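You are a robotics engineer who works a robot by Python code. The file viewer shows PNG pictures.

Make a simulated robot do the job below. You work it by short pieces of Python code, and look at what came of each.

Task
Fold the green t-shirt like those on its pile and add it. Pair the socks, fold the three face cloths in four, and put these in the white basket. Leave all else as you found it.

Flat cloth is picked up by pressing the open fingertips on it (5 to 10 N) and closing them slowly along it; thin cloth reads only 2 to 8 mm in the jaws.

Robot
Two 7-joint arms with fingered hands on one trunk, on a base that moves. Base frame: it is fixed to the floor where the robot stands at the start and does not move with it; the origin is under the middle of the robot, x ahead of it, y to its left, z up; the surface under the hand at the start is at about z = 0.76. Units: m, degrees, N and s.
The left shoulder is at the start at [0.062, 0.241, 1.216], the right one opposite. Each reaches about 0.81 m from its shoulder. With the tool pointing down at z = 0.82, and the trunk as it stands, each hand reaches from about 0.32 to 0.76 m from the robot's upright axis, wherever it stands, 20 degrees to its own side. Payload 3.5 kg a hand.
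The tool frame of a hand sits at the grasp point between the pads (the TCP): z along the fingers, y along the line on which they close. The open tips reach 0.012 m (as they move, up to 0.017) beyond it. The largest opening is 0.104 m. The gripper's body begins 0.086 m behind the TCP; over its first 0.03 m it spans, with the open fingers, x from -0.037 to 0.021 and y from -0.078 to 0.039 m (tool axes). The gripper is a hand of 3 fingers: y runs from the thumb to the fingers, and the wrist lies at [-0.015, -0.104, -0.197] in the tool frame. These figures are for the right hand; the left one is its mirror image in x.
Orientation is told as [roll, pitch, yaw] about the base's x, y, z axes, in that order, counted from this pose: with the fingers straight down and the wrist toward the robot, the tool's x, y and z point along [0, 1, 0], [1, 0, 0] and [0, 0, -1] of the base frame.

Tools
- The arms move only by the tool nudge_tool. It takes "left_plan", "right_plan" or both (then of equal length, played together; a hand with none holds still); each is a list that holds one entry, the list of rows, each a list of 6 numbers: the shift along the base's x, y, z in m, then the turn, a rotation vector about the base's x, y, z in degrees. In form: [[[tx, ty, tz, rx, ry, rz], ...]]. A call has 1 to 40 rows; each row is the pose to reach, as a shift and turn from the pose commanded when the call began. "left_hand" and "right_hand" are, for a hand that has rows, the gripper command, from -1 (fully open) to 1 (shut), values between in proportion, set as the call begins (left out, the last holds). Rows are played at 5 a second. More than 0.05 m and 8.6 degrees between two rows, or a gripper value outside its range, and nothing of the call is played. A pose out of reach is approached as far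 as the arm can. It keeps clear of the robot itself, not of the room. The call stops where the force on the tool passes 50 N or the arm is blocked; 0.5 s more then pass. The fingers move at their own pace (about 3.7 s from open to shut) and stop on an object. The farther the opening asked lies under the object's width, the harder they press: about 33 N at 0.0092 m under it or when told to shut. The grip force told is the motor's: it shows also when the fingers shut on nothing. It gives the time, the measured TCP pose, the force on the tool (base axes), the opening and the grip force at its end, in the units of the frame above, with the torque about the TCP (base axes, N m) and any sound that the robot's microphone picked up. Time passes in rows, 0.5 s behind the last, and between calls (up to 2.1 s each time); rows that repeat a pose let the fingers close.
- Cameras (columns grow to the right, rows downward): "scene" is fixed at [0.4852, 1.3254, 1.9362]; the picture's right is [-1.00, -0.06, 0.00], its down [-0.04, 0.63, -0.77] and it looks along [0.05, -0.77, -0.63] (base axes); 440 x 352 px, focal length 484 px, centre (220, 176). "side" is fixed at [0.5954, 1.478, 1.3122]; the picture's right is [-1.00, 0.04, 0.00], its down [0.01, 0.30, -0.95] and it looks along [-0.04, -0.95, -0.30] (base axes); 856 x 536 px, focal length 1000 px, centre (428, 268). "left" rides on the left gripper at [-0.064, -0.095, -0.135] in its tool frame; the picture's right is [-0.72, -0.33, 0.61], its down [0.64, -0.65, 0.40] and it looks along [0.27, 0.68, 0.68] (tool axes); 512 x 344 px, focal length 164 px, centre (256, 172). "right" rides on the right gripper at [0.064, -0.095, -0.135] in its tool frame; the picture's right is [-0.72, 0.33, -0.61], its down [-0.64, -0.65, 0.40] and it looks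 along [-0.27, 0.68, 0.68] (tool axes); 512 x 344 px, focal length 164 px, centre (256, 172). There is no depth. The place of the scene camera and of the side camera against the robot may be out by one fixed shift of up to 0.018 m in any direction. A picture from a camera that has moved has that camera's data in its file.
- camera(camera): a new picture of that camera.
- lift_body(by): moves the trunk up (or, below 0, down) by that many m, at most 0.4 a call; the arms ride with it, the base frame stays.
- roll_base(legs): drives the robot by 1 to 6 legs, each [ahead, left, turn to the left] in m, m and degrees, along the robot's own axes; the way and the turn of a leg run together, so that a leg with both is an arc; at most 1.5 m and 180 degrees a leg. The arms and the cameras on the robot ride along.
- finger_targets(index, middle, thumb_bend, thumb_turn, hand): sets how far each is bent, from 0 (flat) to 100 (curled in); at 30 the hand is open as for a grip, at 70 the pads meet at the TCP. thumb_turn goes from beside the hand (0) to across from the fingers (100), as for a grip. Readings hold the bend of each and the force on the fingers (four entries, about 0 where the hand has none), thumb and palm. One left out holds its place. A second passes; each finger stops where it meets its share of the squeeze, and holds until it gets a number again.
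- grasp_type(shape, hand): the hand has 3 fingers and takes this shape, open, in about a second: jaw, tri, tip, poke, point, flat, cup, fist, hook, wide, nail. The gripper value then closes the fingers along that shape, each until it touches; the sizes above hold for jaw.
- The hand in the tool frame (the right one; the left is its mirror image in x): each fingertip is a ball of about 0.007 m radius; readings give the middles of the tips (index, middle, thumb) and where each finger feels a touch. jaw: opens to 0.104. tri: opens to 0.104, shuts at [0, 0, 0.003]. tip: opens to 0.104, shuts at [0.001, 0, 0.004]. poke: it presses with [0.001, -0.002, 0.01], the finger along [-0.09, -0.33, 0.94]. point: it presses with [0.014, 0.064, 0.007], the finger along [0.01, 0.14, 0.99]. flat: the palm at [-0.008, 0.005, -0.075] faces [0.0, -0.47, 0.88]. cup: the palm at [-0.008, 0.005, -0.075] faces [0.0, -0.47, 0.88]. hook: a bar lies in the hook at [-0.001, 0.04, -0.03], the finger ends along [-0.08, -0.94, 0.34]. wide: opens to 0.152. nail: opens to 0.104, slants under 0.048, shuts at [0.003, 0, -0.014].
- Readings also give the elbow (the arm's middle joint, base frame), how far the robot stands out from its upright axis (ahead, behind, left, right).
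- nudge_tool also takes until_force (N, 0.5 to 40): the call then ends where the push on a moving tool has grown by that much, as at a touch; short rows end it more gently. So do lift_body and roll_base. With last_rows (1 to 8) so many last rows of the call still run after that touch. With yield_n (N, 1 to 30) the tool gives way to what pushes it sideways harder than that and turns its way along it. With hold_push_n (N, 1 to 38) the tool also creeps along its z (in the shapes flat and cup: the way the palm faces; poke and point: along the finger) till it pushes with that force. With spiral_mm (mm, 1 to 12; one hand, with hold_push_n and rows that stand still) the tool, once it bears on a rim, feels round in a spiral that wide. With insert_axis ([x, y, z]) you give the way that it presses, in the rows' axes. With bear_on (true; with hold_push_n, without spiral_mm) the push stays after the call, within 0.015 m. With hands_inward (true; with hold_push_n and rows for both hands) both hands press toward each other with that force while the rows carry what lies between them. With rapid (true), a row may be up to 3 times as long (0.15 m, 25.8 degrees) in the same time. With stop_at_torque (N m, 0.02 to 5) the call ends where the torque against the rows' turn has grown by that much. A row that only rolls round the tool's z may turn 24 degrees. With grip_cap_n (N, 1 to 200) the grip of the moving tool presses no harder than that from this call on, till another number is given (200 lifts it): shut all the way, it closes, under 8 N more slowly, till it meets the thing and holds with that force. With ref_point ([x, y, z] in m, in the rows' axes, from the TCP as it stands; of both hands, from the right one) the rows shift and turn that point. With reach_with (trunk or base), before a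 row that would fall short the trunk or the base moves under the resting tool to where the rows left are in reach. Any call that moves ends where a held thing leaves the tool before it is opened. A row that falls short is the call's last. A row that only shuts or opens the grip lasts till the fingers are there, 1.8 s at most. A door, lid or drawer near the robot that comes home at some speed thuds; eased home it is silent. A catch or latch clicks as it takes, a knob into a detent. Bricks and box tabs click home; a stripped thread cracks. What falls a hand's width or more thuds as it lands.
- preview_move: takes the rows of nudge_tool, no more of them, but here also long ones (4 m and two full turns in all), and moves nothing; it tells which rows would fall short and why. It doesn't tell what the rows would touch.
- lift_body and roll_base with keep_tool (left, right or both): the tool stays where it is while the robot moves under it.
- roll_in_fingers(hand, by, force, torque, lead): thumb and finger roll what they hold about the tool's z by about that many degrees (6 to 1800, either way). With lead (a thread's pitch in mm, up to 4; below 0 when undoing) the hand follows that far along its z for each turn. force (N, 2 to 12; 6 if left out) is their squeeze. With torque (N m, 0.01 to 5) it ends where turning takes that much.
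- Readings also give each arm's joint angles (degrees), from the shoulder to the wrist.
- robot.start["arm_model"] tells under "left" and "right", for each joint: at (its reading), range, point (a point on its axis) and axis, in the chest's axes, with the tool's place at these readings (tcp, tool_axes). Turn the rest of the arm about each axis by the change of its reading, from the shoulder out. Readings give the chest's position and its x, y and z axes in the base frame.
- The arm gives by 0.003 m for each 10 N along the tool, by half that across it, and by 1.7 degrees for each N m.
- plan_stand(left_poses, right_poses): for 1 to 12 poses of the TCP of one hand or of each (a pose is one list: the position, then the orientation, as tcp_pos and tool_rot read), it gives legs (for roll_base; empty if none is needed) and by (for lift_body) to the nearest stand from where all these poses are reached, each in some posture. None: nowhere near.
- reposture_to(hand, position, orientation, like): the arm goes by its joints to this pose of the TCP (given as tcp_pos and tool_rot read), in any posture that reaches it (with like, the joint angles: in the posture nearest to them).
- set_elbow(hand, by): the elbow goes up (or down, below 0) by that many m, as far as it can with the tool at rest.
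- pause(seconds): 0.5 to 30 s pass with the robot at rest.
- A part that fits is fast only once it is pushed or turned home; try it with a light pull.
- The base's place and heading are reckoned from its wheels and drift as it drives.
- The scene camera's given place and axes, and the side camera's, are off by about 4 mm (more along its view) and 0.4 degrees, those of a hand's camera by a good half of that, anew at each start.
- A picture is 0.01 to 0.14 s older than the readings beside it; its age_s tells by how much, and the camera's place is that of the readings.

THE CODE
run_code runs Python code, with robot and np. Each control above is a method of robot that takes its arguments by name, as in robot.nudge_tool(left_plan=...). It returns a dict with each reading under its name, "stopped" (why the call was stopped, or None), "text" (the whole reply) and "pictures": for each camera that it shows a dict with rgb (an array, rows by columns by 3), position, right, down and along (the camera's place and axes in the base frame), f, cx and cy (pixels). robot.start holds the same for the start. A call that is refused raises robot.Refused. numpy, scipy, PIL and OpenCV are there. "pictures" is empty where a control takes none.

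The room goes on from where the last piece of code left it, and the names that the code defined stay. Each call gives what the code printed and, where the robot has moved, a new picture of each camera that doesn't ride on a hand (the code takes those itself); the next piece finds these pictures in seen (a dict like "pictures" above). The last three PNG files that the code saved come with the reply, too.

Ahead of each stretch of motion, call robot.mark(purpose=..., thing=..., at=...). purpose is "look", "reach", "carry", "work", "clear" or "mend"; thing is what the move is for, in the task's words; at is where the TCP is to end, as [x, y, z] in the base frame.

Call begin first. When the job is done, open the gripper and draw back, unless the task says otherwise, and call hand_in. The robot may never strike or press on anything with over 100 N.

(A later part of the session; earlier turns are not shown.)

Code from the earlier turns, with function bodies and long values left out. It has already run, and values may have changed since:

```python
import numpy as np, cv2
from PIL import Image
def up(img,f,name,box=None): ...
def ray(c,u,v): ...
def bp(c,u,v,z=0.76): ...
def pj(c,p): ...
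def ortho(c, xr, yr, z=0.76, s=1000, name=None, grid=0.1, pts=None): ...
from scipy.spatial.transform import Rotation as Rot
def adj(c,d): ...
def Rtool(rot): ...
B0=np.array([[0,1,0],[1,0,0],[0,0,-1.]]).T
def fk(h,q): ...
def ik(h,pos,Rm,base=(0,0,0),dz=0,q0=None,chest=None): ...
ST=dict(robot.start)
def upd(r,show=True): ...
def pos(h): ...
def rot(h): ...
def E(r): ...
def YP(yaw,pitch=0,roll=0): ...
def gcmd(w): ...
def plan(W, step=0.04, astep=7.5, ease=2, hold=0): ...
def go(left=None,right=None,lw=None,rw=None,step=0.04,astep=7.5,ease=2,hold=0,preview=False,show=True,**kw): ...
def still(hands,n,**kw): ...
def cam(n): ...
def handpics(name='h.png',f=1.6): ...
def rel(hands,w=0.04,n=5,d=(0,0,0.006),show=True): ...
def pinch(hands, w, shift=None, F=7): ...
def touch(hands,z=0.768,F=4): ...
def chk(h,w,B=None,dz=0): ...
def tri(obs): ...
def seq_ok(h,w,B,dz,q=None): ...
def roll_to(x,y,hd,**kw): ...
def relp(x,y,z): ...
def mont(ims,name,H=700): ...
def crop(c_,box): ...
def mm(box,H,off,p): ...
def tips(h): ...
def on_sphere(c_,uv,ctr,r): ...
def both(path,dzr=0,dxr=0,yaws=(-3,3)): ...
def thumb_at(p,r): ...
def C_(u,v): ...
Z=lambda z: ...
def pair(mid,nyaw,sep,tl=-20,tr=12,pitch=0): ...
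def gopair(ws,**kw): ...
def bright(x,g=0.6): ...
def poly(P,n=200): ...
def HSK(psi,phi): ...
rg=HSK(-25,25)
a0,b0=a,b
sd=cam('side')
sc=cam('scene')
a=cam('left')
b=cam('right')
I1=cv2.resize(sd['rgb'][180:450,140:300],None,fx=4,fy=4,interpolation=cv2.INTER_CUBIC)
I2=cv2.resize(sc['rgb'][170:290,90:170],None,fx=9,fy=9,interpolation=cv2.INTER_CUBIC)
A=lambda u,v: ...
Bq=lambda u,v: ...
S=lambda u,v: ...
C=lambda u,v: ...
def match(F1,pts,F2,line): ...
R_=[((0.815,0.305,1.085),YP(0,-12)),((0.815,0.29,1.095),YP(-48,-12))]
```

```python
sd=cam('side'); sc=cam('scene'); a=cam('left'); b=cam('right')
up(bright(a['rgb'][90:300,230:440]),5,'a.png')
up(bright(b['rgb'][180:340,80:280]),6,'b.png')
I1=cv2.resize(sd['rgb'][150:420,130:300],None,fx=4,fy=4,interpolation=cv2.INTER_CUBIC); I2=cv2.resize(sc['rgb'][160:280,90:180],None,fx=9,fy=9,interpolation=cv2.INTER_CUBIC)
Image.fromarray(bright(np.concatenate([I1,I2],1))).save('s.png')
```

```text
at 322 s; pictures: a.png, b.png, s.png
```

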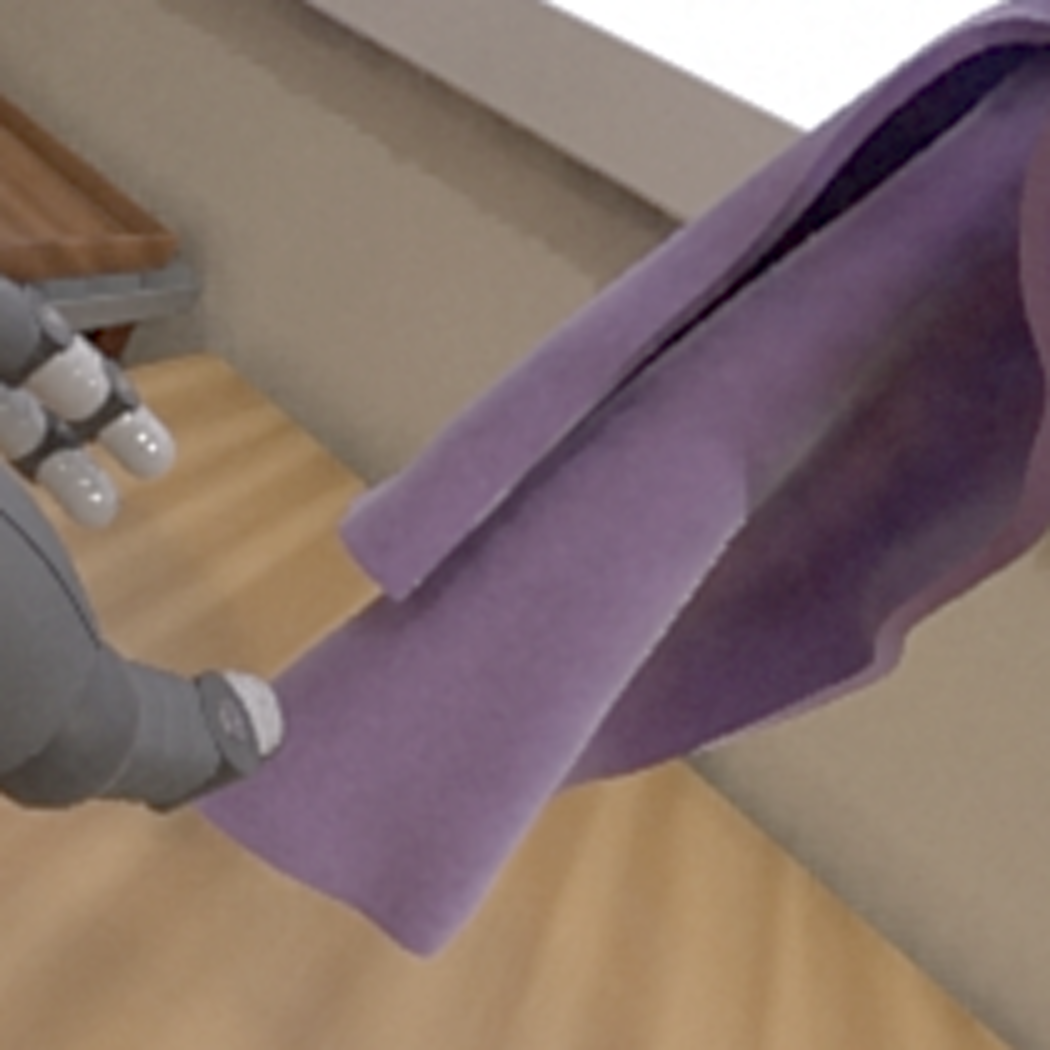

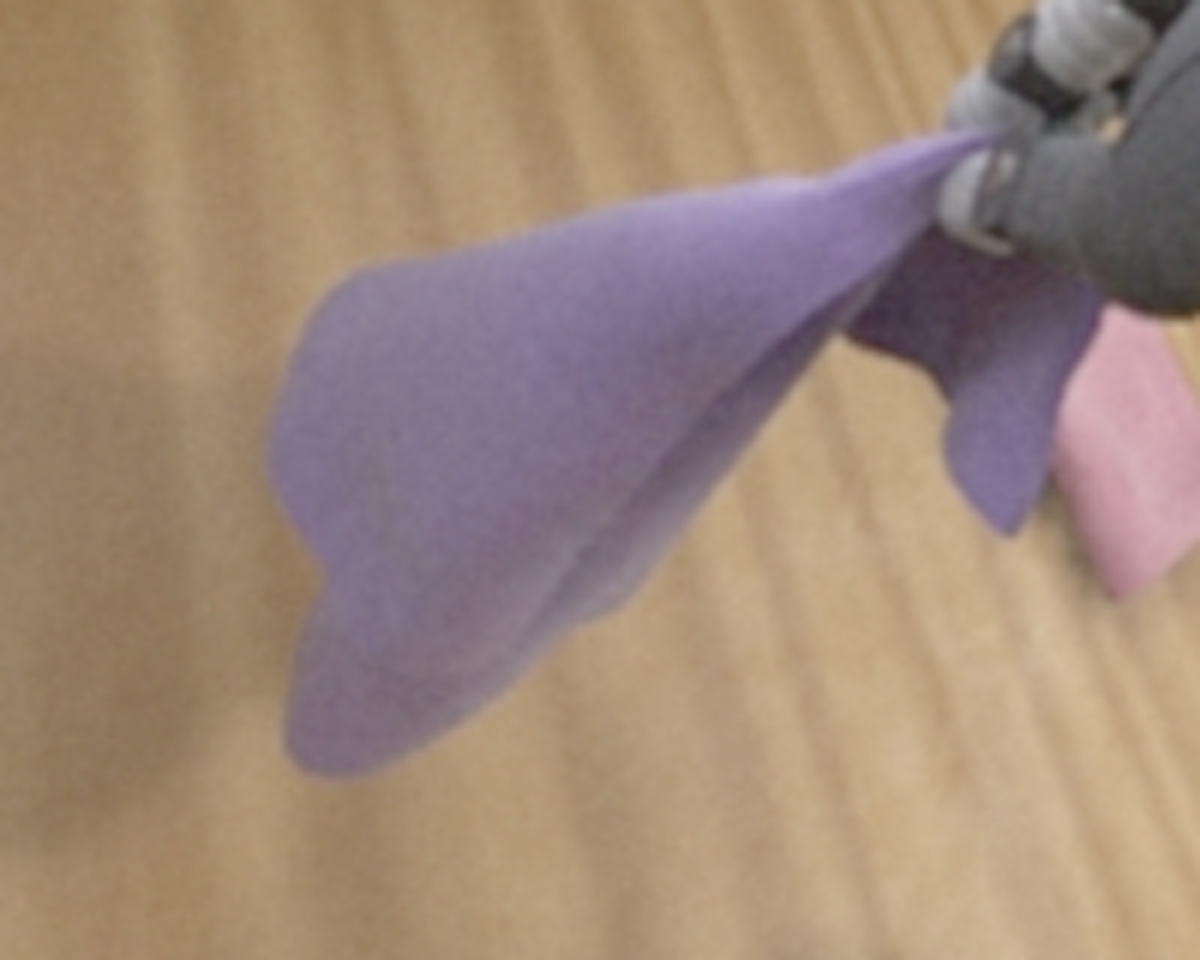

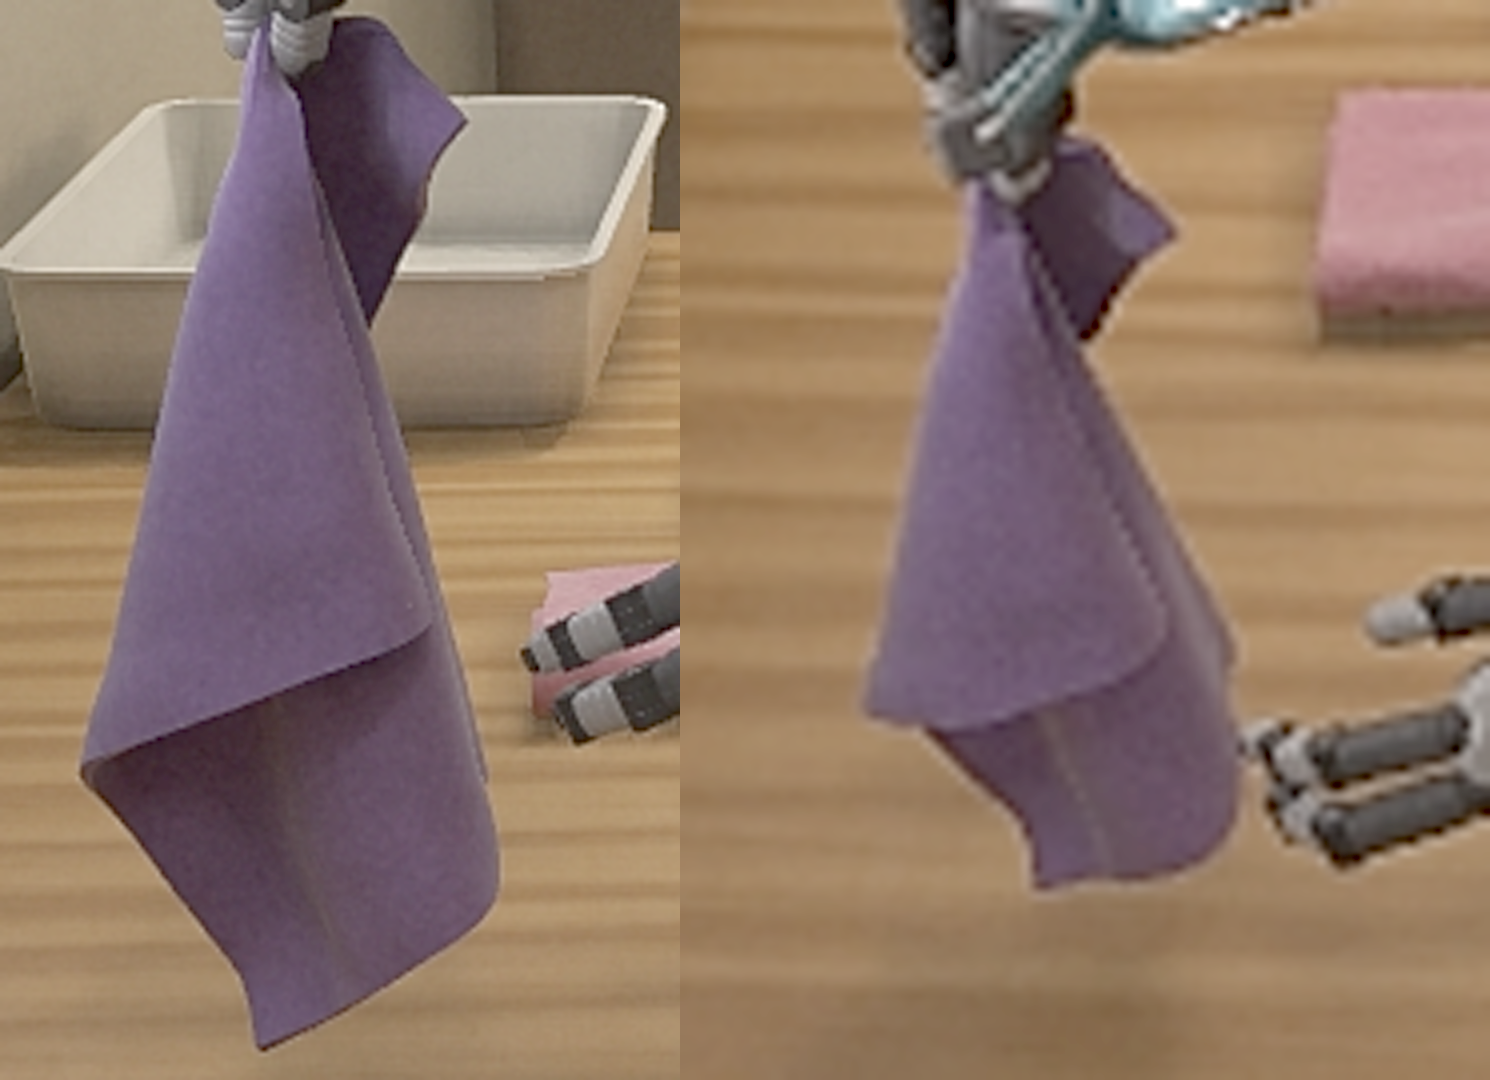

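```python
A=lambda u,v:(a,(230+u/5,90+v/5)); Bq=lambda u,v:(b,(80+u/6,180+v/6)); S=lambda u,v:(sd,(130+u/4,150+v/4)); C=lambda u,v:(sc,(90+(u-680)/9,160+v/9))
print('B',tri([A(400,600),S(431,625),C(1168,625)]))
print('C',tri([S(262,1050),C(1035,888)]))
print('far',tri([S(82,770),C(865,712)]))
eS=[(431,625),(405,645),(350,668),(280,693),(200,722),(82,765)]
print('edge2 scene/side'); match(C,[(1160,648),(1130,675),(1090,690),(1040,703),(980,725),(930,727)],S,eS)
print('edge2 a/side'); match(A,[(380,582),(355,555),(342,528)],S,eS)
print('edge2 b/side'); match(Bq,[(420,662),(370,650),(335,600),(300,530),(268,450),(290,350)],S,eS)
print('edge1 a/side'); match(A,[(430,568),(490,505),(570,425),(680,320),(800,200)],S,[(431,625),(415,570),(385,470),(360,370),(330,250),(305,150)])
eS2=[(262,1050),(350,1010),(430,965),(490,910),(500,850),(485,780)]
print('layer2 bottom a/side'); match(A,[(205,815),(280,865),(360,910),(425,957)],S,eS2)
print('layer2 bottom c/side'); match(C,[(1080,882),(1150,878),(1200,865),(1235,830)],S,eS2)
print(tips('left'))
```

```text
B (array([0.7769, 0.3221, 0.918 ]), [np.float64(3.6), np.float64(1.1), np.float64(1.3)])
C (array([0.8367, 0.3216, 0.7781]), [np.float64(0.8), np.float64(0.3)])
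far (array([0.8807, 0.3326, 0.8765]), [np.float64(0.1), np.float64(0.0)])
edge2 scene/side
(1160, 648) (array([0.7744, 0.3426, 0.9232]), [np.float64(0.0), np.float64(0.1)]) [425. 630.]
(1130, 675) (array([0.7826, 0.3525, 0.9206]), [np.float64(0.0), np.float64(0.1)]) [393. 650.]
(1090, 690) (array([0.7956, 0.3555, 0.9159]), [np.float64(0.0), np.float64(0.1)]) [348. 669.]
(1040, 703) (array([0.8124, 0.3568, 0.9103]), [np.float64(0.0), np.float64(0.1)]) [291. 689.]
(980, 725) (array([0.8314, 0.3627, 0.9052]), [np.float64(0.0), np.float64(0.1)]) [223. 714.]
(930, 727) (array([0.8507, 0.3561, 0.896 ]), [np.float64(0.0), np.float64(0.1)]) [162. 736.]
edge2 a/side
(380, 582) (array([0.8063, 0.3285, 0.9039]), [np.float64(0.0), np.float64(0.0)]) [328. 676.]
(355, 555) (array([0.7997, 0.3381, 0.9092]), [np.float64(0.0), np.float64(0.0)]) [344. 670.]
(342, 528) (array([0.8051, 0.3467, 0.9098]), [np.float64(0.0), np.float64(0.0)]) [321. 678.]
edge2 b/side
(420, 662) (array([0.7799, 0.3376, 0.9179]), [np.float64(0.1), np.float64(0.1)]) [410. 641.]
(370, 650) (array([0.7867, 0.3458, 0.9168]), [np.float64(0.0), np.float64(0.1)]) [383. 654.]
(335, 600) (array([0.7992, 0.3496, 0.9128]), [np.float64(0.0), np.float64(0.1)]) [339. 672.]
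(300, 530) (array([0.8163, 0.3528, 0.9076]), [np.float64(0.0), np.float64(0.1)]) [280. 693.]
(268, 450) (array([0.8366, 0.3551, 0.9009]), [np.float64(0.0), np.float64(0.1)]) [210. 718.]
(290, 350) (array([0.8613, 0.3455, 0.8891]), [np.float64(0.0), np.float64(0.1)]) [135. 746.]
edge1 a/side
(430, 568) (array([0.7798, 0.3195, 0.9338]), [np.float64(0.1), np.float64(0.1)]) [415. 570.]
(490, 505) (array([0.7847, 0.3192, 0.9549]), [np.float64(0.0), np.float64(0.1)]) [395. 504.]
(570, 425) (array([0.79  , 0.3182, 0.9805]), [np.float64(0.2), np.float64(0.1)]) [373. 421.]
(680, 320) (array([0.7957, 0.3164, 1.0106]), [np.float64(0.1), np.float64(0.1)]) [348. 323.]
(800, 200) (array([0.8012, 0.3153, 1.0402]), [np.float64(0.1), np.float64(0.1)]) [324. 224.]
layer2 bottom a/side
(205, 815) (array([0.7764, 0.3199, 0.8107]), [np.float64(0.0), np.float64(0.0)]) [449. 948.]
(280, 865) (array([0.7632, 0.2955, 0.8379]), [np.float64(0.0), np.float64(0.0)]) [497. 835.]
(360, 910) (array([0.7686, 0.2737, 0.8446]), [np.float64(0.0), np.float64(0.1)]) [487. 790.]
(425, 957) (array([0.7735, 0.2549, 0.8426]), [np.float64(1.9), np.float64(2.0)]) [485. 780.]
layer2 bottom c/side
(1080, 882) (array([0.8203, 0.325 , 0.7864]), [np.float64(0.0), np.float64(0.1)]) [ 308. 1029.]
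(1150, 878) (array([0.7905, 0.3402, 0.8076]), [np.float64(0.0), np.float64(0.1)]) [394. 985.]
(1200, 865) (array([0.7704, 0.348 , 0.8245]), [np.float64(0.0), np.float64(0.1)]) [454. 943.]
(1235, 830) (array([0.7549, 0.3558, 0.8518]), [np.float64(0.1), np.float64(0.3)]) [497. 869.]
[[0.73158498 0.3810221  0.9319772 ]
 [0.72412235 0.38406063 0.91377263]
 [0.70138427 0.32338536 0.92598947]]
at 322 s; pictures: none, as the robot has not moved
```

```python
B=tuple(ST['robot x, y, heading'])
for z in (1.0,1.08):
  for psi in (-30,-10,5):
    for phi in (-25,-40):
        q=np.array(ST['left_joint angles'],float)
        for t in np.linspace(0.2,1,5):
            r=HSK(-25+(psi+25)*t,25+(phi-25)*t); p=pos('left')*(1-t)+np.array([0.80,0.35,z])*t
            q,e,el=ik('left',p,r.as_matrix()@B0,B,0,q0=q)
        print(z,psi,phi,q,e,el)
```

```text
1.0 -30 -25 [ 20. -19. -26.  83. -90. -33. 172.] 64.3 [0.33 0.52 0.95]
1.0 -30 -40 [ 17. -23. -19.  87. -90. -21. 172.] 109.9 [0.32 0.5  0.95]
1.0 -10 -25 [ 30. -18. -41.  71. -90. -66. 172.] 78.9 [0.37 0.51 0.97]
1.0 -10 -40 [ 30. -14. -44.  76. -90. -67. 172.] 124.0 [0.37 0.53 0.96]
1.0 5 -25 [ 37. -21. -46.  60. -90. -83. 172.] 90.7 [0.4  0.5  0.99]
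1.0 5 -40 [ 38. -16. -54.  63. -90. -86. 172.] 130.0 [0.4  0.52 0.98]
1.08 -30 -25 [ 25. -19. -29.  85. -90. -37. 172.] 37.4 [0.35 0.51 0.96]
1.08 -30 -40 [ 22. -22. -24.  89. -90. -29. 172.] 83.8 [0.34 0.5  0.96]
1.08 -10 -25 [ 36. -19. -42.  73. -90. -70. 172.] 50.5 [0.4  0.51 0.98]
1.08 -10 -40 [ 36. -15. -46.  77. -90. -71. 172.] 95.5 [0.4  0.52 0.98]
1.08 5 -25 [ 44. -23. -47.  60. -90. -87. 172.] 61.7 [0.42 0.49 1.01]
1.08 5 -40 [ 44. -17. -54.  64. -90. -89. 172.] 100.4 [0.43 0.51 1.  ]
at 322 s; pictures: none, as the robot has not moved
```

```python
def ORI(psi,al,rho):
    # tool z heading psi, elevation al; rho 0: fingers above thumb, 90: fingers on the left
    return Rot.from_euler('z',psi,degrees=True)*Rot.from_euler('y',-al,degrees=True)*Rot.from_euler('x',-rho,degrees=True)*Rot.from_euler('y',-90,degrees=True)
print((ORI(-25,-25,90)*rg.inv()).magnitude())
for z in (1.02,1.12):
  for psi in (-20,0):
    for al,rho in ((15,70),(25,60),(35,50),(30,40)):
        q=np.array(ST['left_joint angles'],float)
        for t in np.linspace(0.2,1,5):
            r=ORI(-25+(psi+25)*t,-25+(al+25)*t,90+(rho-90)*t); p=pos('left')*(1-t)+np.array([0.80,0.35,z])*t
            q,e,el=ik('left',p,r.as_matrix()@B0,B,0,q0=q)
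        wr=p+r.apply(B0@np.array([0.015,-0.104,-0.197]))
        print(z,psi,al,rho,q,e,el,wr.round(2))
```

```text
3.7649494539356106e-16
1.02 -20 15 70 [ 38. -10. -53.  66. -90. -70. 172.] 30.9 [0.41 0.55 0.97] [0.6  0.32 0.92]
1.02 -20 25 60 [ 43.  -7. -65.  61. -90. -79. 172.] 56.1 [0.43 0.56 0.99] [0.63 0.32 0.88]
1.02 -20 35 50 [ 49.  -6. -76.  53. -90. -90. 172.] 77.3 [0.45 0.57 1.  ] [0.67 0.32 0.84]
1.02 -20 30 40 [ 52.  -7. -82.  45. -90. -91. 172.] 55.1 [0.46 0.56 1.01] [0.66 0.34 0.84]
1.02 0 15 70 [ 45. -21. -54.  45. -90. -89. 172.] 37.5 [0.42 0.49 1.01] [0.62 0.26 0.92]
1.02 0 25 60 [ 48. -18. -65.  40. -90. -94. 172.] 55.2 [0.44 0.51 1.01] [0.65 0.27 0.88]
1.02 0 35 50 [  52.  -16.  -75.   33.  -90. -100.  172.] 72.4 [0.45 0.51 1.02] [0.68 0.28 0.84]
1.02 0 30 40 [  53.  -20.  -78.   23.  -90. -100.  172.] 53.7 [0.45 0.5  1.03] [0.67 0.29 0.84]
1.12 -20 15 70 [ 55.  -5. -69.  70. -71. -83. 172.] 0.0 [0.47 0.57 1.02] [0.6  0.32 1.02]
1.12 -20 25 60 [ 50.  -7. -63.  64. -90. -79. 172.] 20.7 [0.45 0.56 1.01] [0.63 0.32 0.98]
1.12 -20 35 50 [ 56.  -6. -74.  57. -90. -89. 172.] 42.0 [0.47 0.56 1.03] [0.67 0.32 0.94]
1.12 -20 30 40 [ 59.  -7. -79.  50. -90. -91. 172.] 19.6 [0.48 0.56 1.04] [0.66 0.34 0.94]
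1.12 0 15 70 [ 56. -23. -59.  43. -82. -95. 172.] 2.4 [0.46 0.48 1.05] [0.62 0.26 1.02]
1.12 0 25 60 [ 56. -21. -63.  39. -90. -96. 172.] 18.9 [0.46 0.49 1.05] [0.65 0.27 0.98]
1.12 0 35 50 [  60.  -19.  -73.   32.  -90. -101.  172.] 35.6 [0.47 0.5  1.06] [0.68 0.28 0.94]
1.12 0 30 40 [  63.  -23.  -80.   20.  -85. -102.  172.] 17.8 [0.47 0.48 1.07] [0.67 0.29 0.94]
at 322 s; pictures: none, as the robot has not moved
```

```python
sd=cam('side'); sc=cam('scene'); a=cam('left'); b=cam('right')
up(bright(a['rgb'][40:290,270:512],0.5),4.5,'a.png')
up(bright(b['rgb'][180:340,80:280]),6,'b.png')
I1=cv2.resize(sd['rgb'][150:420,130:300],None,fx=4,fy=4,interpolation=cv2.INTER_CUBIC); I2=cv2.resize(sc['rgb'][160:280,90:180],None,fx=9,fy=9,interpolation=cv2.INTER_CUBIC)
Image.fromarray(bright(np.concatenate([I1,I2],1))).save('s.png')
print(a['position'])
```

```text
[0.5857 0.3099 1.0431]
at 322 s; pictures: a.png, b.png, s.png
```

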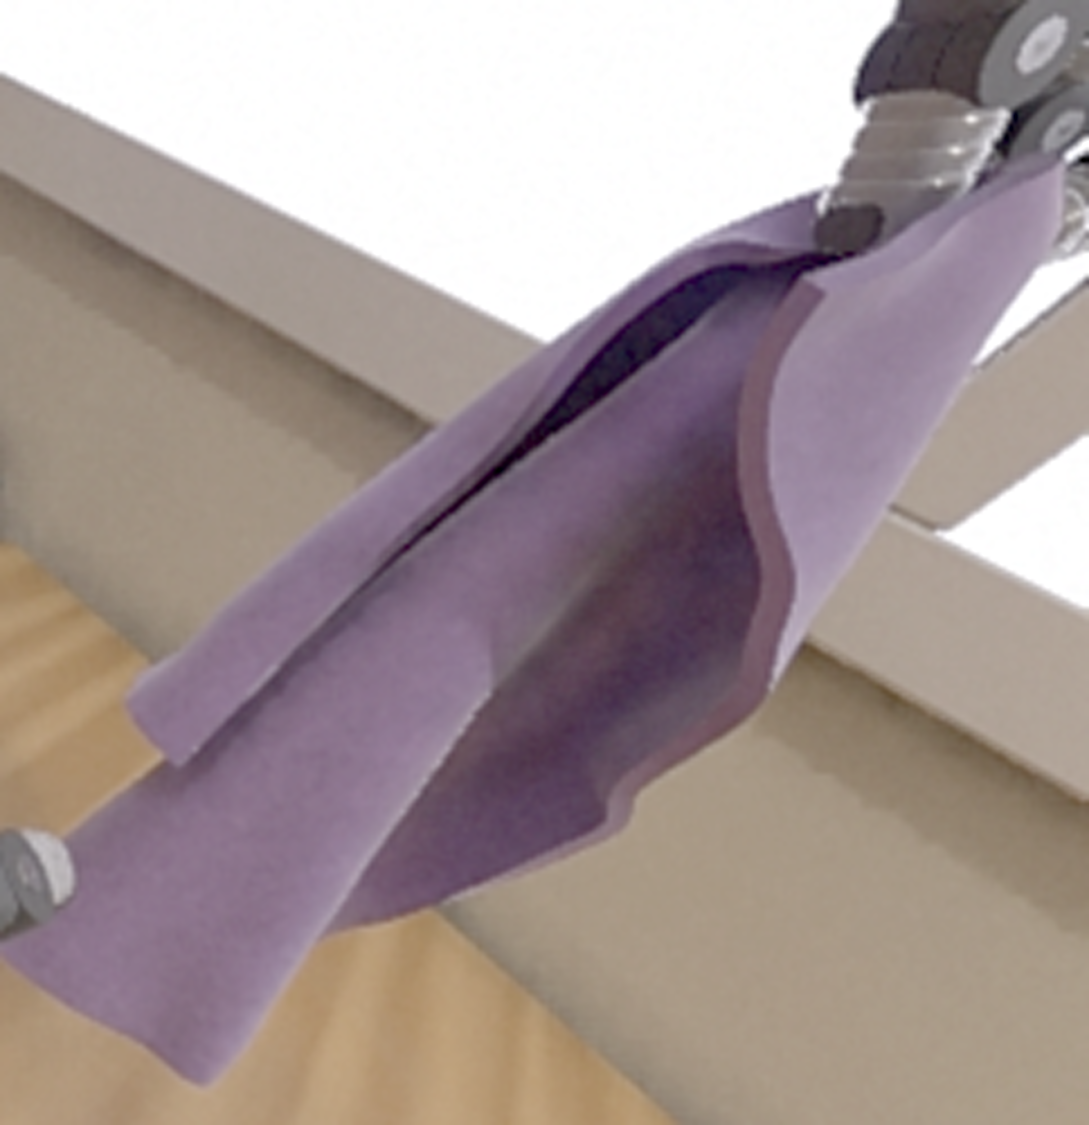

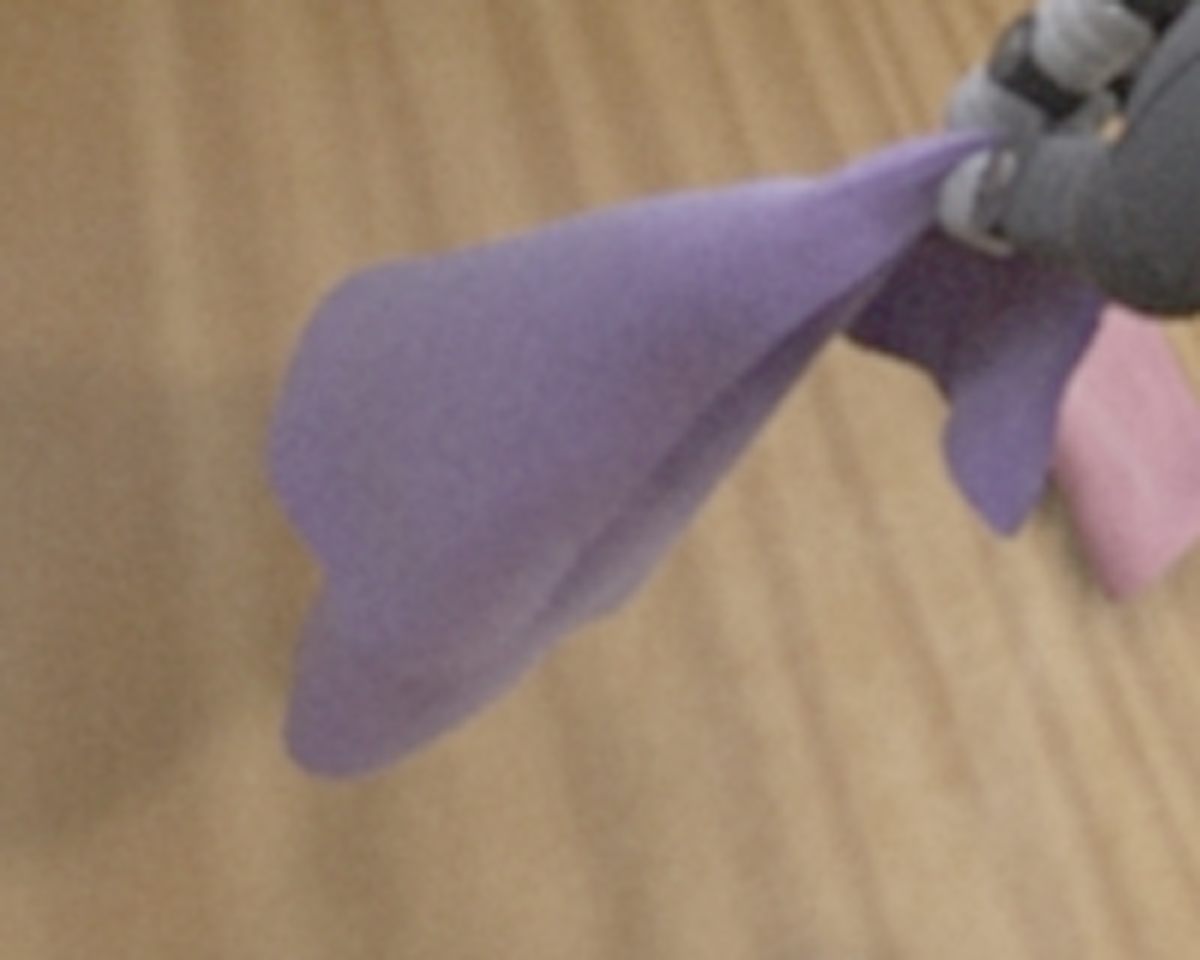

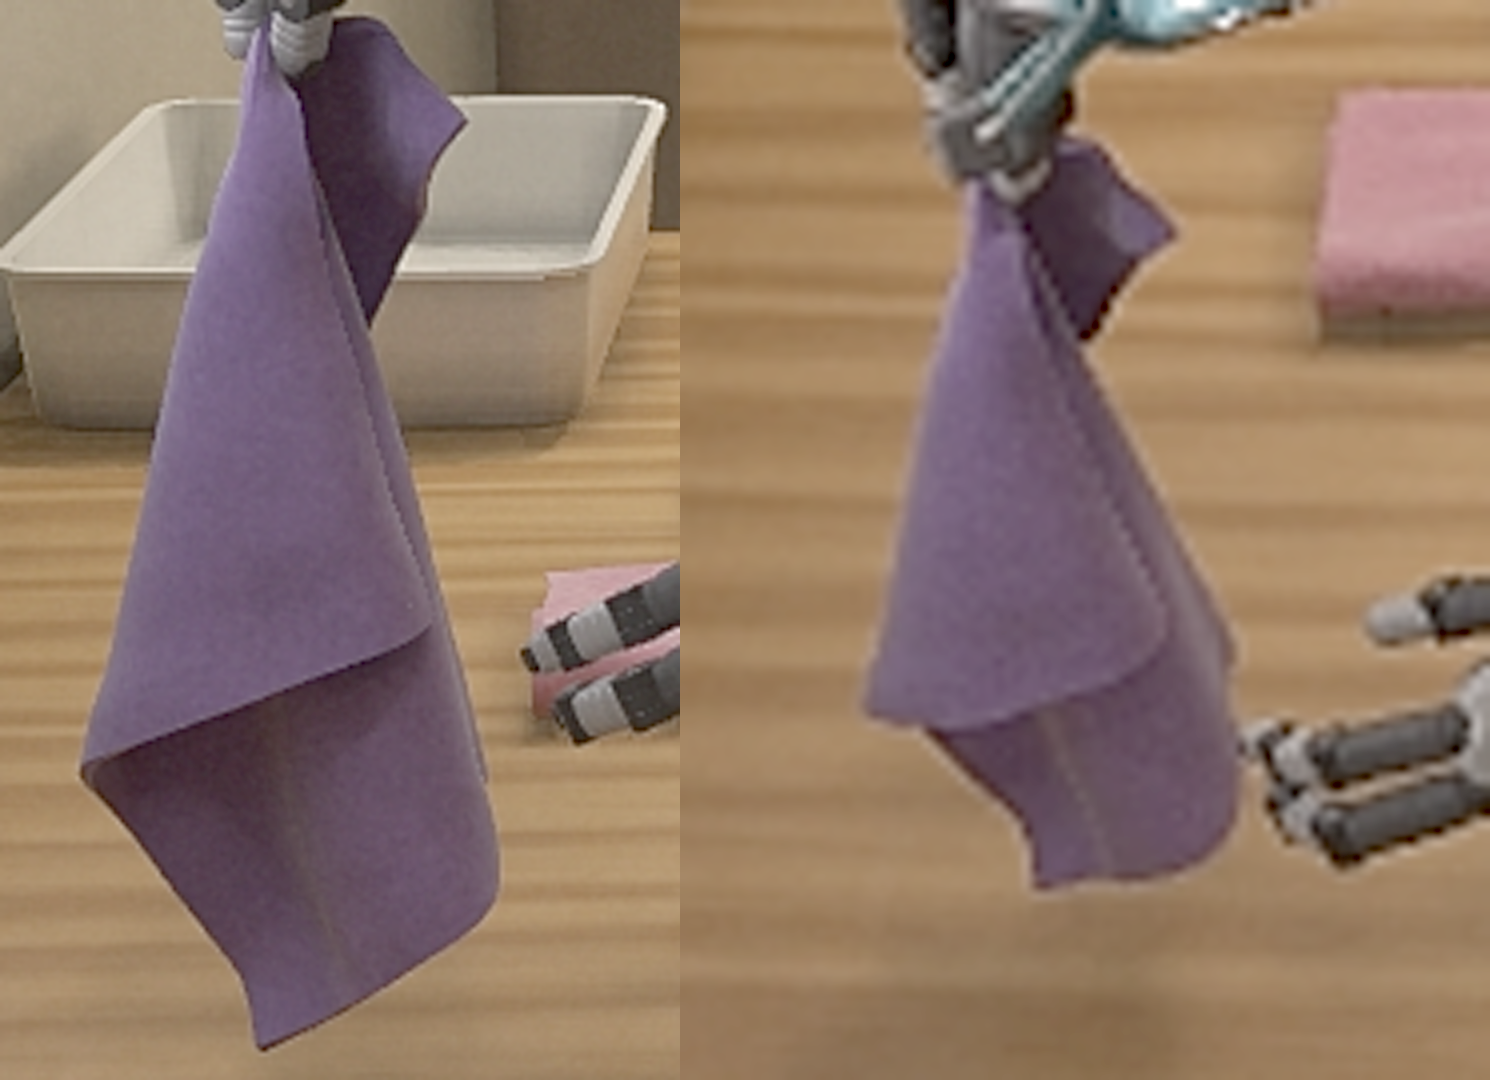

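```python
robot.mark(purpose='mend',thing='purple face cloth',at=[0.78,0.425,1.0])
R_=[((0.812,0.30,1.068),YP(-48,-12)),((0.806,0.328,1.03),YP(-46,-12)),((0.795,0.375,1.012),YP(-43,-12)),((0.783,0.425,1.0),YP(-40,-12))]
L=[((0.705,0.365,0.915),HSK(-23,25)),((0.695,0.385,0.90),HSK(-20,25)),((0.685,0.41,0.88),HSK(-15,25)),((0.675,0.44,0.868),HSK(-10,25))]
go(left=L,right=R_,step=0.012,preview=True)
go(left=L,right=R_,step=0.012,ease=3)
sd=cam('side'); sc=cam('scene'); a,b=handpics()
```

```text
17 rows every row is in reach
left fingertips at the last pose, as now bent (base frame): [[0.687, 0.47, 0.872], [0.679, 0.472, 0.855], [0.672, 0.407, 0.866]]
right fingertips at the last pose, as now bent (base frame): [[0.789, 0.427, 0.997], [0.783, 0.414, 0.998], [0.776, 0.43, 0.995]]
t 326.0 stopped: None base [0.1782, 0.3868, -0.8]
  left [0.675, 0.4395, 0.8678] [-65.1, 0.0, 79.7] F [2.6, 0.8, -0.4] w 0.0504 g 0.0 el [0.35, 0.621, 0.934]
  right [0.7833, 0.4245, 1.0005] [0.1, -11.9, -40.0] F [-0.2, -0.2, 0.4] w 0.0 g 32.9 el [0.51, 0.271, 1.181]
   ["left joints allow a turn about the tool's z of: [360.0, -30.0]", "right joints allow a turn about the tool's z of: [0.0, -130.0]"]
at 326 s; pictures: scene, side, h.png
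```

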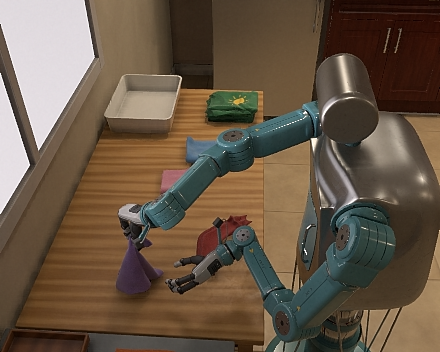

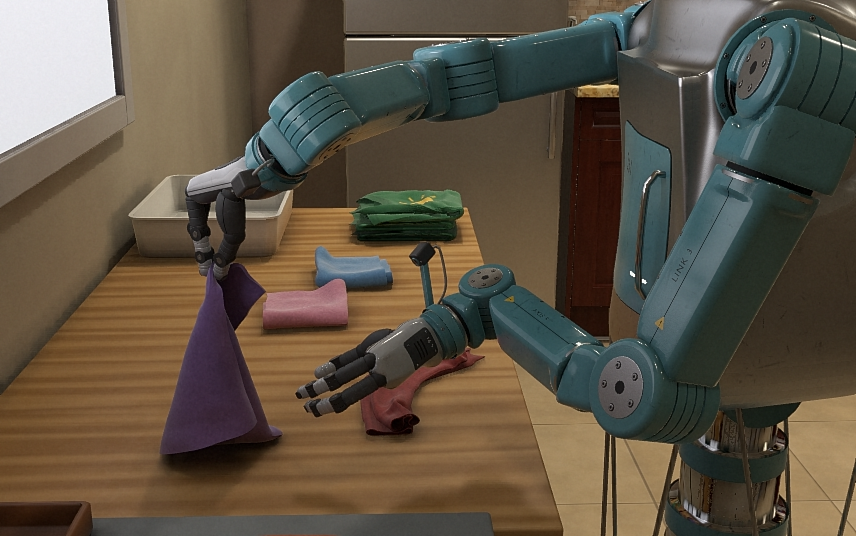

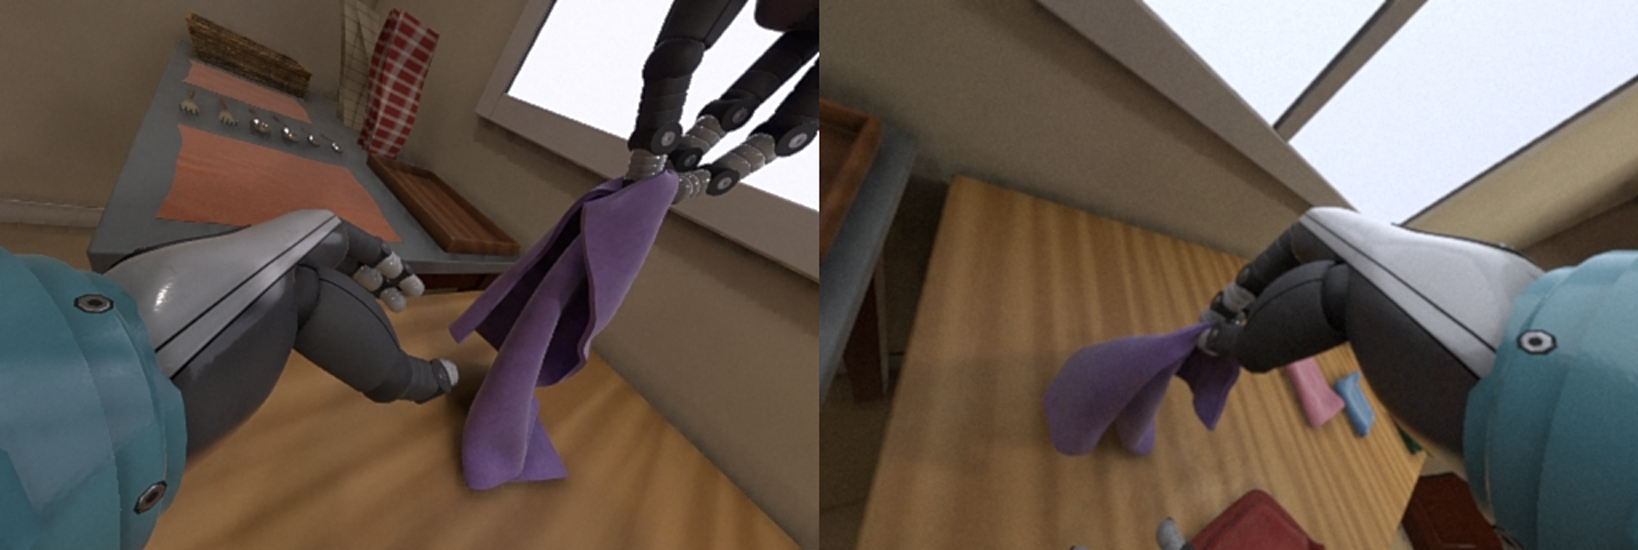

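```python
sd=cam('side'); sc=cam('scene'); a=cam('left'); b=cam('right')
up(bright(a['rgb'][100:320,230:450],0.5),5,'a.png')
up(bright(b['rgb'][180:320,110:280]),7,'b.png')
I1=cv2.resize(sd['rgb'][250:466,140:310],None,fx=5,fy=5,interpolation=cv2.INTER_CUBIC); I2=cv2.resize(sc['rgb'][215:305,105:175],None,fx=12,fy=12,interpolation=cv2.INTER_CUBIC)
Image.fromarray(bright(np.concatenate([I1,I2],1))).save('s.png')
```

```text
at 328 s; pictures: a.png, b.png, s.png
```

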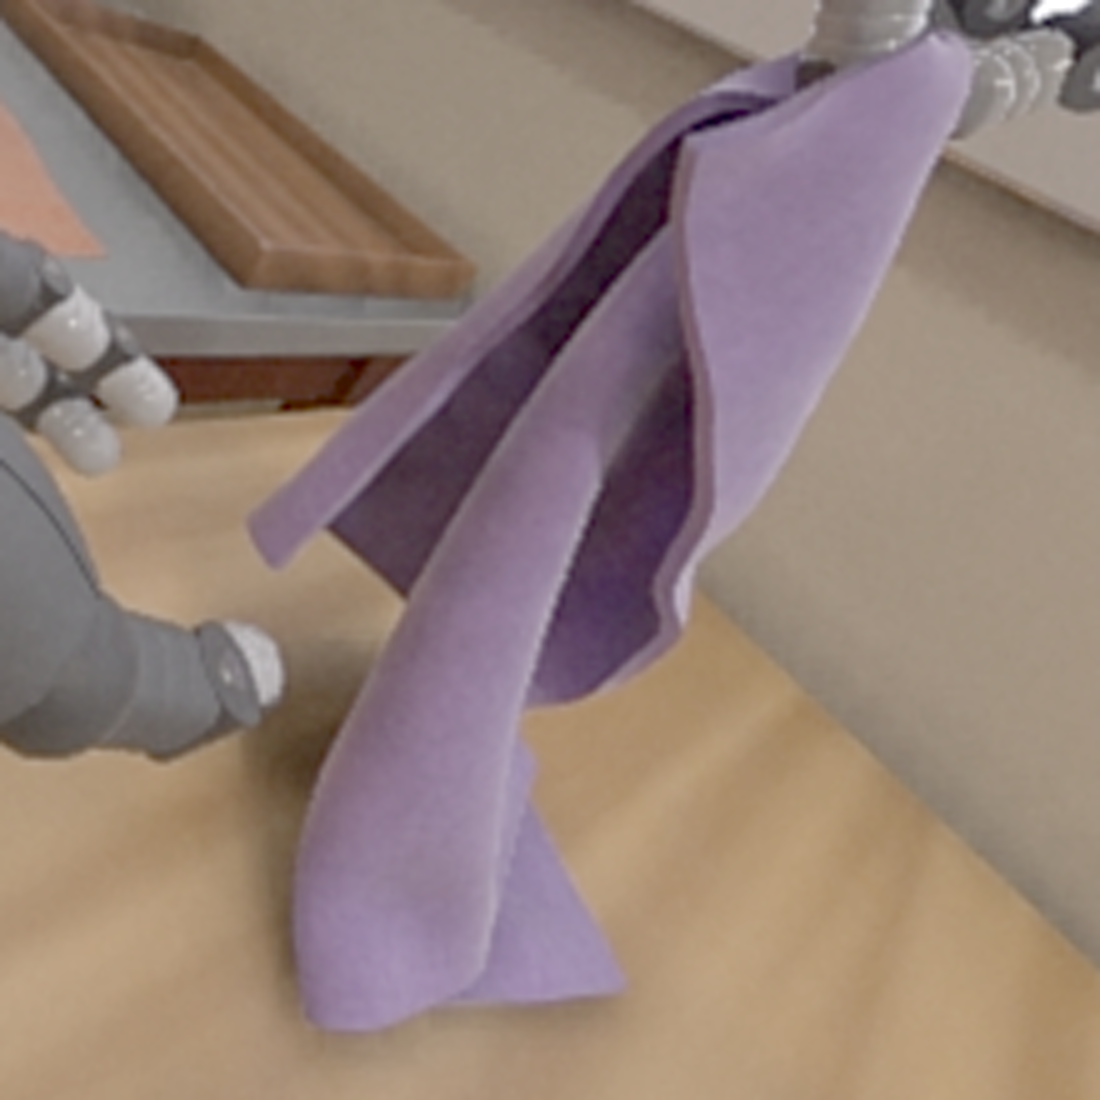

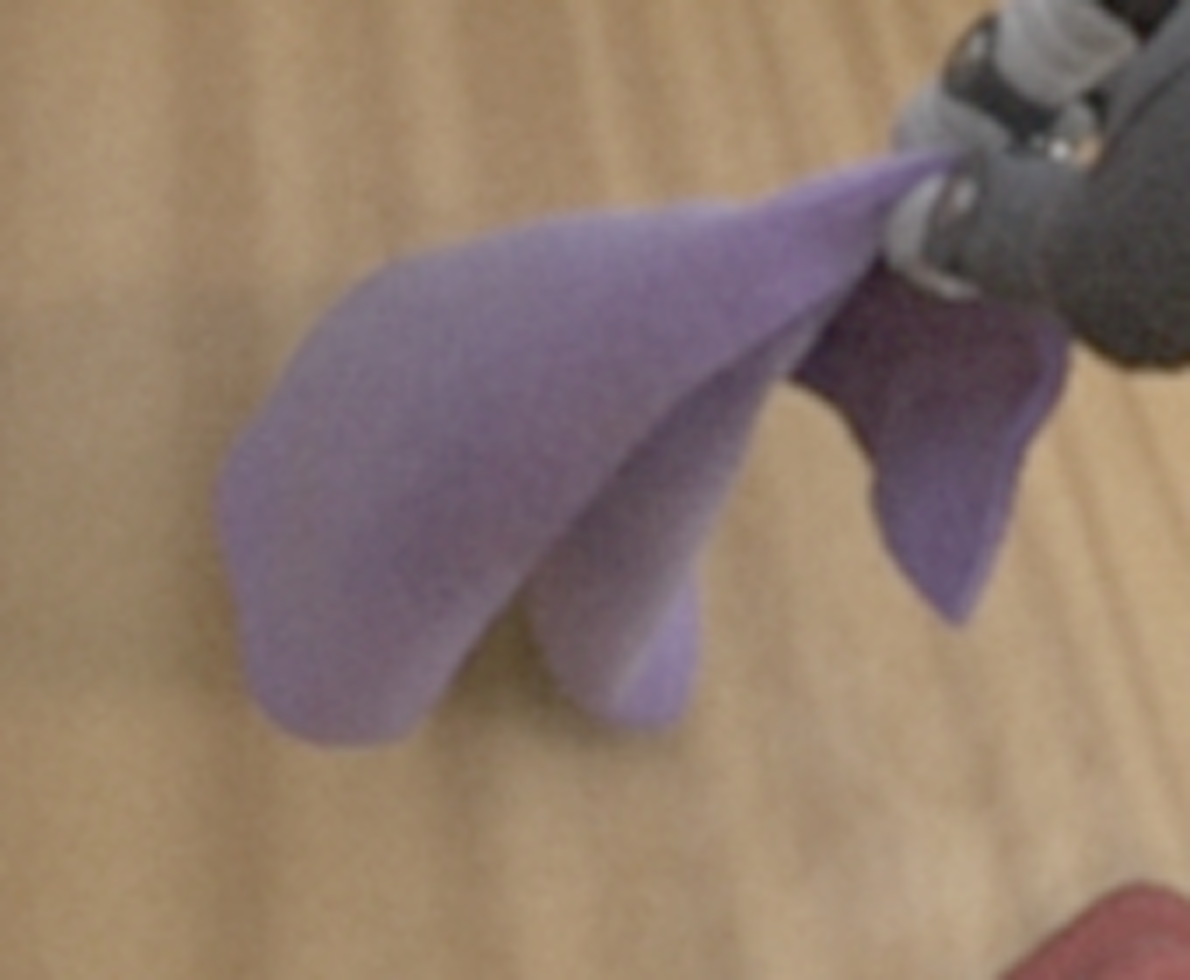

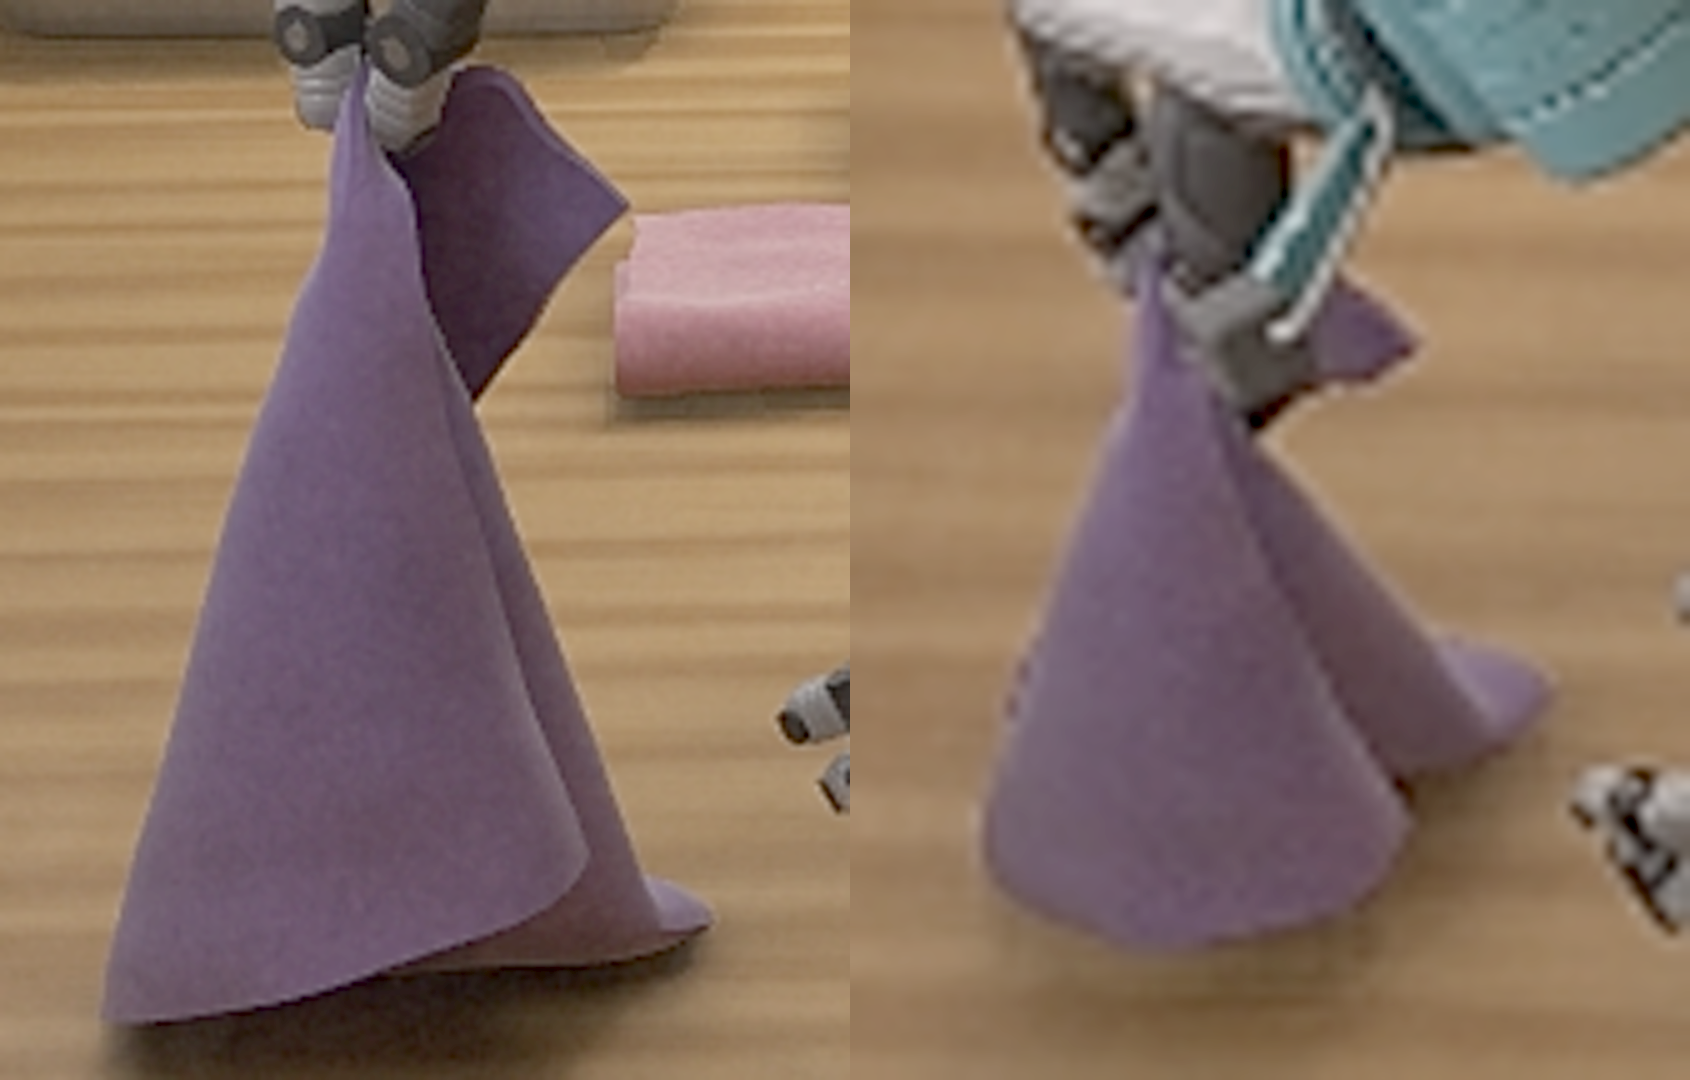

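```python
A=lambda u,v:(a,(230+u/5,100+v/5)); Bq=lambda u,v:(b,(110+u/7,180+v/7)); S=lambda u,v:(sd,(140+u/5,250+v/5)); C=lambda u,v:(sc,(105+(u-850)/12,215+v/12))
print('B',tri([A(280,570),Bq(400,738),S(588,862),C(1410,825)]))
eS=[(588,862),(570,890),(520,922),(430,958),(330,990),(220,1015),(105,1022)]
print('edge2 b/side'); match(Bq,[(350,745),(300,735),(260,700),(243,640),(228,560),(218,490)],S,eS)
print('edge1 a/side'); match(A,[(300,545),(330,520),(400,450),(480,360),(570,260)],S,[(588,862),(560,780),(520,660),(490,540),(455,400),(420,280)])
print('edge1 a/b'); match(A,[(300,545),(330,520),(400,450),(480,360),(570,260)],Bq,[(400,738),(450,680),(520,590),(600,490),(700,385),(820,310)])
print('cone a/side'); match(A,[(310,830),(370,680),(420,590),(480,470)],S,[(660,920),(640,870),(590,720),(540,580),(480,410)])
```

```text
B (array([0.7429, 0.4461, 0.8239]), [np.float64(3.6), np.float64(1.1), np.float64(1.0), np.float64(1.3)])
edge2 b/side
(350, 745) (array([0.7432, 0.4549, 0.8237]), [np.float64(0.0), np.float64(0.0)]) [578. 877.]
(300, 735) (array([0.7477, 0.463 , 0.8223]), [np.float64(0.1), np.float64(0.1)]) [554. 900.]
(260, 700) (array([0.7559, 0.4688, 0.8195]), [np.float64(0.1), np.float64(0.1)]) [513. 925.]
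(243, 640) (array([0.7677, 0.4704, 0.8153]), [np.float64(0.1), np.float64(0.1)]) [460. 946.]
(228, 560) (array([0.7843, 0.4714, 0.8097]), [np.float64(0.1), np.float64(0.1)]) [383. 973.]
(218, 490) (array([0.7994, 0.4721, 0.8054]), [np.float64(0.0), np.float64(0.1)]) [315. 993.]
edge1 a/side
(300, 545) (array([0.7466, 0.4436, 0.8383]), [np.float64(0.0), np.float64(0.0)]) [565. 796.]
(330, 520) (array([0.7498, 0.4427, 0.8499]), [np.float64(0.0), np.float64(0.0)]) [549. 747.]
(400, 450) (array([0.7563, 0.4425, 0.8778]), [np.float64(0.1), np.float64(0.1)]) [513. 630.]
(480, 360) (array([0.7615, 0.4435, 0.9087]), [np.float64(0.1), np.float64(0.1)]) [481. 503.]
(570, 260) (array([0.767 , 0.4442, 0.9397]), [np.float64(0.1), np.float64(0.1)]) [446. 371.]
edge1 a/b
(300, 545) (array([0.7464, 0.4437, 0.8384]), [np.float64(0.1), np.float64(0.1)]) [438. 694.]
(330, 520) (array([0.7498, 0.4428, 0.8497]), [np.float64(0.0), np.float64(0.0)]) [465. 661.]
(400, 450) (array([0.7569, 0.4429, 0.8771]), [np.float64(0.1), np.float64(0.1)]) [521. 589.]
(480, 360) (array([0.7636, 0.4443, 0.908 ]), [np.float64(0.0), np.float64(0.0)]) [587. 506.]
(570, 260) (array([0.7689, 0.4451, 0.939 ]), [np.float64(0.1), np.float64(0.1)]) [668. 419.]
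cone a/side
(310, 830) (array([0.7373, 0.387 , 0.789 ]), [np.float64(0.0), np.float64(0.1)]) [645. 882.]
(370, 680) (array([0.7439, 0.4046, 0.8319]), [np.float64(0.1), np.float64(0.1)]) [599. 748.]
(420, 590) (array([0.749 , 0.4125, 0.8586]), [np.float64(0.1), np.float64(0.1)]) [567. 656.]
(480, 470) (array([0.755 , 0.4233, 0.8908]), [np.float64(0.0), np.float64(0.1)]) [527. 543.]
at 328 s; pictures: none, as the robot has not moved
```

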